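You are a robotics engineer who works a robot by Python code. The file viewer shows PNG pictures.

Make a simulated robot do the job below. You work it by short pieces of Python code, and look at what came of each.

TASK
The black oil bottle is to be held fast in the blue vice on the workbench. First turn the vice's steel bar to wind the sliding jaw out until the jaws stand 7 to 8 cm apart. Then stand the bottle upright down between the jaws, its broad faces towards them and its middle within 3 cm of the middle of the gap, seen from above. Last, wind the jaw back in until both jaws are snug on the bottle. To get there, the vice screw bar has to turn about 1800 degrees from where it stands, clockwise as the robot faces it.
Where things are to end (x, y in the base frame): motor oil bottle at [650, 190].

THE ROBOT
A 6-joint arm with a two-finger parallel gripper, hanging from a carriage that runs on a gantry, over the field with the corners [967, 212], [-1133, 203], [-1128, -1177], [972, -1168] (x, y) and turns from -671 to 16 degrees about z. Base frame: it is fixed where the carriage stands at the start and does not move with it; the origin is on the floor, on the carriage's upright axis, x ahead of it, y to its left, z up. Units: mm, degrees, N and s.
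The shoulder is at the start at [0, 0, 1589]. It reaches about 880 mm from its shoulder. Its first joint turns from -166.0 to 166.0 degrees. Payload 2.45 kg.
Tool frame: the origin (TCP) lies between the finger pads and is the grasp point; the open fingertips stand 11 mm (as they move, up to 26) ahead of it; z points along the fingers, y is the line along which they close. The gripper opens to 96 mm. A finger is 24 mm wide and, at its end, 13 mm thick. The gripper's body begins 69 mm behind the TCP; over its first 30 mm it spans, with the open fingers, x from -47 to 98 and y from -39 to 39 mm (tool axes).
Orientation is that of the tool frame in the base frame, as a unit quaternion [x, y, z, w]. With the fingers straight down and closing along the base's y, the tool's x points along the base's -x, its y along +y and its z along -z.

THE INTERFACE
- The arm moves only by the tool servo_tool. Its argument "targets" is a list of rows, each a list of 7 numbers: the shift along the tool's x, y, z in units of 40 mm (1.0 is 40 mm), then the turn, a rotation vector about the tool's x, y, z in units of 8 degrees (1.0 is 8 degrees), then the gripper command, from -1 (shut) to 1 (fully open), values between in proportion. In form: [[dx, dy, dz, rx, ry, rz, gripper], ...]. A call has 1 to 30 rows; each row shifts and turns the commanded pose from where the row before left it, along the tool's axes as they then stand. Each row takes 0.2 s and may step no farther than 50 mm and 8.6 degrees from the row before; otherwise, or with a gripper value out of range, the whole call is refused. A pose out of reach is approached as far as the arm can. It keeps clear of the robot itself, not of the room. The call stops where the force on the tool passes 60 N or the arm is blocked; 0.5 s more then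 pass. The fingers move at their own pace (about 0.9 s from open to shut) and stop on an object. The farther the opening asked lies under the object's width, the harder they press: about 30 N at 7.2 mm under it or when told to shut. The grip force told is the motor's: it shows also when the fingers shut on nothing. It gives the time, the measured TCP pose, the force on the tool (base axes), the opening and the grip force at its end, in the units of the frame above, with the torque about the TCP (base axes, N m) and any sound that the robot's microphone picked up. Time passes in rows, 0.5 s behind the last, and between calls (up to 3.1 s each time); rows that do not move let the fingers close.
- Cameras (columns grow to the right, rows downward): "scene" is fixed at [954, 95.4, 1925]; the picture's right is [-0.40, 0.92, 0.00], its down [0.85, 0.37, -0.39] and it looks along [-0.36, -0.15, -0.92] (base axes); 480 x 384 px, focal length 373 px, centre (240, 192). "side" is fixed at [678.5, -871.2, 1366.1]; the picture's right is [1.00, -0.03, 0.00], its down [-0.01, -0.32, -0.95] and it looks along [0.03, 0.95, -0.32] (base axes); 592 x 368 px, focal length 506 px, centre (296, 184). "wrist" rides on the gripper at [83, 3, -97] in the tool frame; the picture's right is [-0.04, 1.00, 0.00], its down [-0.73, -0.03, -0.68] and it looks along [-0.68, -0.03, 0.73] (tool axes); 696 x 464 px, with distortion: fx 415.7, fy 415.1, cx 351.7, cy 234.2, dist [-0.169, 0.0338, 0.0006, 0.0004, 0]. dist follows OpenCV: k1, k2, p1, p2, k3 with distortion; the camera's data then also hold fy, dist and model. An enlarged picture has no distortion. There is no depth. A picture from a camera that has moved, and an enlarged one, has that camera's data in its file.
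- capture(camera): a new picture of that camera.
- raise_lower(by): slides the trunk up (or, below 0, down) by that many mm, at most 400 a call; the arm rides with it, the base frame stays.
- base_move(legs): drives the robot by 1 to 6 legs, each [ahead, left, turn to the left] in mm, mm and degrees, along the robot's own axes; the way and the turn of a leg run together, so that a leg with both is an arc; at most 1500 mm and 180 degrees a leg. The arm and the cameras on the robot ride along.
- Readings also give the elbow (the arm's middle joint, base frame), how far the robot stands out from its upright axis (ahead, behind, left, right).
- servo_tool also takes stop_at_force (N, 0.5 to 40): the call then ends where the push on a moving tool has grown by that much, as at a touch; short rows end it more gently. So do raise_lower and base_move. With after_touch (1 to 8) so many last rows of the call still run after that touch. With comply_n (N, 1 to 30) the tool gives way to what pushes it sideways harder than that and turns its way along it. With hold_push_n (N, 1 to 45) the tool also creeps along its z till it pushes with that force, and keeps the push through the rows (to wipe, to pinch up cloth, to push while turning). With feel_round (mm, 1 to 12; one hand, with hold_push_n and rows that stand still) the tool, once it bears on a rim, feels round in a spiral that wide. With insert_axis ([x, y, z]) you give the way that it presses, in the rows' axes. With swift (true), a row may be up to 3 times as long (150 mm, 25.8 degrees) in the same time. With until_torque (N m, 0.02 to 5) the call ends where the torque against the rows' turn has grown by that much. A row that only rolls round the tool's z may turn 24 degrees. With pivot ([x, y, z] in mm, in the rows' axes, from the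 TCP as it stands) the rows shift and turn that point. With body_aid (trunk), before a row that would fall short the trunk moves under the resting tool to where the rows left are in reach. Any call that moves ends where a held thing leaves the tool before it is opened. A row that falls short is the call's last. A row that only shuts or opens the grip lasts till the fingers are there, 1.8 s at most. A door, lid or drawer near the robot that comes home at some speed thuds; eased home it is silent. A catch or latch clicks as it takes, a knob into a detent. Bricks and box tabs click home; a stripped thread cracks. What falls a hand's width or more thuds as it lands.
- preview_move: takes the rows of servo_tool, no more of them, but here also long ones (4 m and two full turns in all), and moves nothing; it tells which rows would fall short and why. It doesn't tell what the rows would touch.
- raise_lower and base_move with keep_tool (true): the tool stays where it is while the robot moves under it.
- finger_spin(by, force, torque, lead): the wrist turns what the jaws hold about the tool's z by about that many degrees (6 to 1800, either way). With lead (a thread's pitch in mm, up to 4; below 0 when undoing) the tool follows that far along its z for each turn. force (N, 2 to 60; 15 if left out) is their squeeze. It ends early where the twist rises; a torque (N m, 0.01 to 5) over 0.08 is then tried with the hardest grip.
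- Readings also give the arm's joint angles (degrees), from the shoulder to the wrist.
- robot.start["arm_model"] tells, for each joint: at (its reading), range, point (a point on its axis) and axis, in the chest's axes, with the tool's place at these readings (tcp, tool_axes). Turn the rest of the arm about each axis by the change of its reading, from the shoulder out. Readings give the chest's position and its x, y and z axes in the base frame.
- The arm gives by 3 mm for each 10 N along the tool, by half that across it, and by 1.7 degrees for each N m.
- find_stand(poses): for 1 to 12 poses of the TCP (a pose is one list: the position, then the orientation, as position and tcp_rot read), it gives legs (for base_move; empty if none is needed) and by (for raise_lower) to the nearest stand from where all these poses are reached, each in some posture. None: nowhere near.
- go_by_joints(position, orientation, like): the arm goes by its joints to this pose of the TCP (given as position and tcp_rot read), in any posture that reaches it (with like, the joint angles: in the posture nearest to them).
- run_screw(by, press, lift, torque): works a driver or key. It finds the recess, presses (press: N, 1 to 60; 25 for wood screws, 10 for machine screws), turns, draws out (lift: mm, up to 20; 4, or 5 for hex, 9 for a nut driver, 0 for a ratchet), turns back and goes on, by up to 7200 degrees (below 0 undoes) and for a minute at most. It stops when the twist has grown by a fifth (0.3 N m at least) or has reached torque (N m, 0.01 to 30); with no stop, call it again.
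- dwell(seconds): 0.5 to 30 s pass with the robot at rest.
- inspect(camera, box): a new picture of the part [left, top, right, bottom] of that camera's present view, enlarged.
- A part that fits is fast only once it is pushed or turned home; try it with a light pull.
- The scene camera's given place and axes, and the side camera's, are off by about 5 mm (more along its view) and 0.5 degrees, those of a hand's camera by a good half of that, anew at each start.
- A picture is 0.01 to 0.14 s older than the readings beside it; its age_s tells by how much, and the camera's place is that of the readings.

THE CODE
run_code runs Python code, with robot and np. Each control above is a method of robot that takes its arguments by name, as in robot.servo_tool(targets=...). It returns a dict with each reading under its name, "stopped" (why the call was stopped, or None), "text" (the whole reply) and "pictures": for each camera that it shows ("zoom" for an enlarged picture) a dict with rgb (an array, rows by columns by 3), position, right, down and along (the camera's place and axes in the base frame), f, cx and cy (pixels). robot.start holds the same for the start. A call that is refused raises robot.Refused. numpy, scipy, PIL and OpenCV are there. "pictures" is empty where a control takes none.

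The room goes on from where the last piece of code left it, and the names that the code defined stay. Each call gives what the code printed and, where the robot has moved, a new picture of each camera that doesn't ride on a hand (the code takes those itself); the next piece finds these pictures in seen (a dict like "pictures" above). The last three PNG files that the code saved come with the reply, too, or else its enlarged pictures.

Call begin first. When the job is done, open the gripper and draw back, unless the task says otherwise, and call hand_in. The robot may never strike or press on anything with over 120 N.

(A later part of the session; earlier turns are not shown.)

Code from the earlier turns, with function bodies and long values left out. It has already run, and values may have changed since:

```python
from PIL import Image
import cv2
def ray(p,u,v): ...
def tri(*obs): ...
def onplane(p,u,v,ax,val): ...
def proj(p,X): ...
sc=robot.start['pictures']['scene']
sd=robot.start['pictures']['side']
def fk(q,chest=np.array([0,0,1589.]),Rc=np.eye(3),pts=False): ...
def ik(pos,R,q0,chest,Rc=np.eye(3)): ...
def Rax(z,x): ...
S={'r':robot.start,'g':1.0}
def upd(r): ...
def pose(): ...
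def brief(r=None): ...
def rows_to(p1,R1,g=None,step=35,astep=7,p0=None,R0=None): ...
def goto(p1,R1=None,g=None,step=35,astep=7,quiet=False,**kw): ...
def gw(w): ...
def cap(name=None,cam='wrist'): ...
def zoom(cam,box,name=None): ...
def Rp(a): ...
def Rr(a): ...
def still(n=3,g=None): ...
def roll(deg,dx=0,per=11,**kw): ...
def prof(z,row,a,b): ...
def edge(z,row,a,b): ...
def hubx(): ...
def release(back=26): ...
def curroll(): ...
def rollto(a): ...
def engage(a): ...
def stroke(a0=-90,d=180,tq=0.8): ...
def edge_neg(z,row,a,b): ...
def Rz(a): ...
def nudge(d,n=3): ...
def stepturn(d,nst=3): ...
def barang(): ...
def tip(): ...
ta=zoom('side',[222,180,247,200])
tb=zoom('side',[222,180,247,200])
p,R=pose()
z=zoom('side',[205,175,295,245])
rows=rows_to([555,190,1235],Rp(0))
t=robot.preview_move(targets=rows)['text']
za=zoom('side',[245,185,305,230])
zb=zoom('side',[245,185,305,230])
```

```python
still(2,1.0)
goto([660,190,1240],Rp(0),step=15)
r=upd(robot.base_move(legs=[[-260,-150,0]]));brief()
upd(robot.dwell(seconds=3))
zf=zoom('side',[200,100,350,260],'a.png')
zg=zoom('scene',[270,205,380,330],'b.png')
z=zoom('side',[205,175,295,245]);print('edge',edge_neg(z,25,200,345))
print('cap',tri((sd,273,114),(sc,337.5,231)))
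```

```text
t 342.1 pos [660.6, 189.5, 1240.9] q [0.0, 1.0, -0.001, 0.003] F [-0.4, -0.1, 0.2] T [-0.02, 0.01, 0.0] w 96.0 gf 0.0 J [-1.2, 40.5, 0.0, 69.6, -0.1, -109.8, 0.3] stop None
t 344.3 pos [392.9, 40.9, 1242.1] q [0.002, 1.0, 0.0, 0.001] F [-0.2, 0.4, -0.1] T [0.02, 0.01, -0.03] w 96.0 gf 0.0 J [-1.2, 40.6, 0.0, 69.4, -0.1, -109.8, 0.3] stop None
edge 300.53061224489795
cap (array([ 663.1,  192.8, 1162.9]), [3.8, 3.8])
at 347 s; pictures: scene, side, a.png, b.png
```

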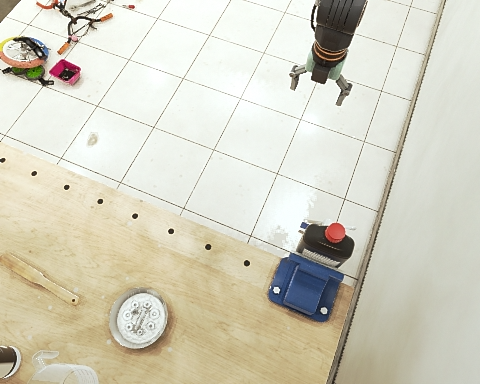

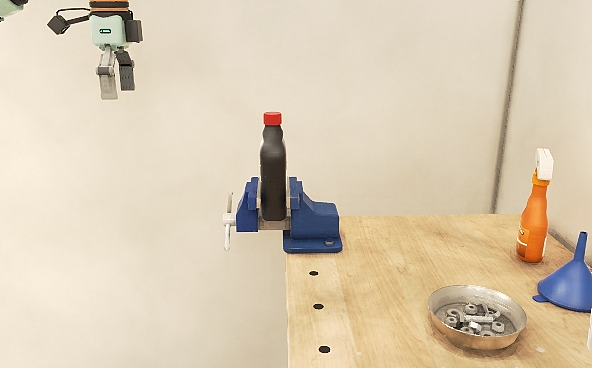

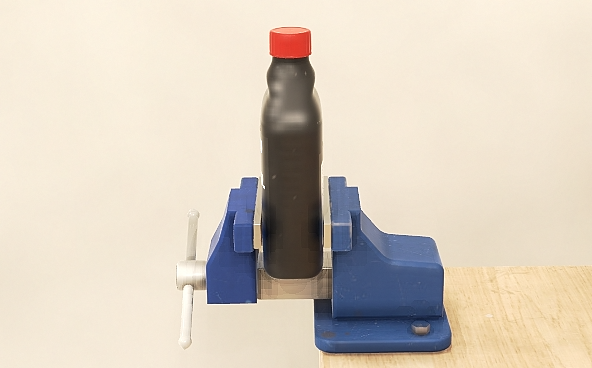

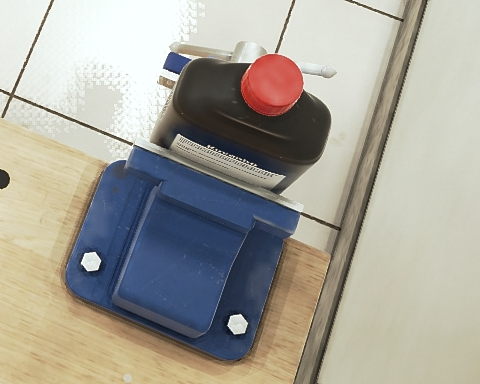

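```python
tc=zoom('side',[222,180,247,200])
Image.fromarray(np.hstack([tb['rgb'],tc['rgb']])).save('a.png')
for k in range(3):
    z=zoom('side',[205,175,295,245]);print('edge',edge_neg(z,25,200,345),edge(z,25,520,570))
print(cv2.phaseCorrelate(tb['rgb'][150:330,150:330].mean(2),tc['rgb'][150:330,150:330].mean(2)))
print(cv2.phaseCorrelate(tb['rgb'][20:200,420:590].mean(2),tc['rgb'][20:200,420:590].mean(2)))
```

```text
edge 300.53865546218486 543.391061452514
edge 300.55360134003354 543.3753387533875
edge 300.5436974789916 543.3711484593838
((-0.07968087904122001, -0.1172091023229882), 1.091905616489394)
((-0.01696645643094996, 0.015856787780606396), 1.0440330548578844)
at 347 s; pictures: a.png
```

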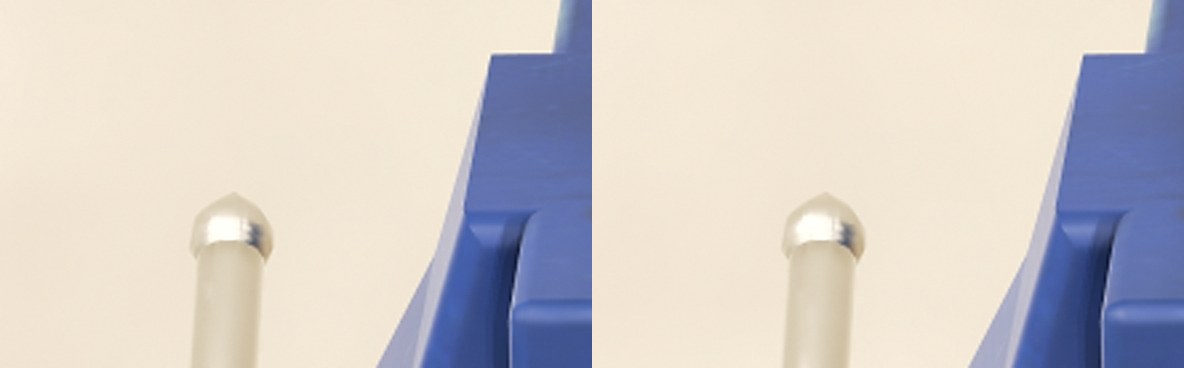

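Request:
hand_in()

```text
Handed in.
```

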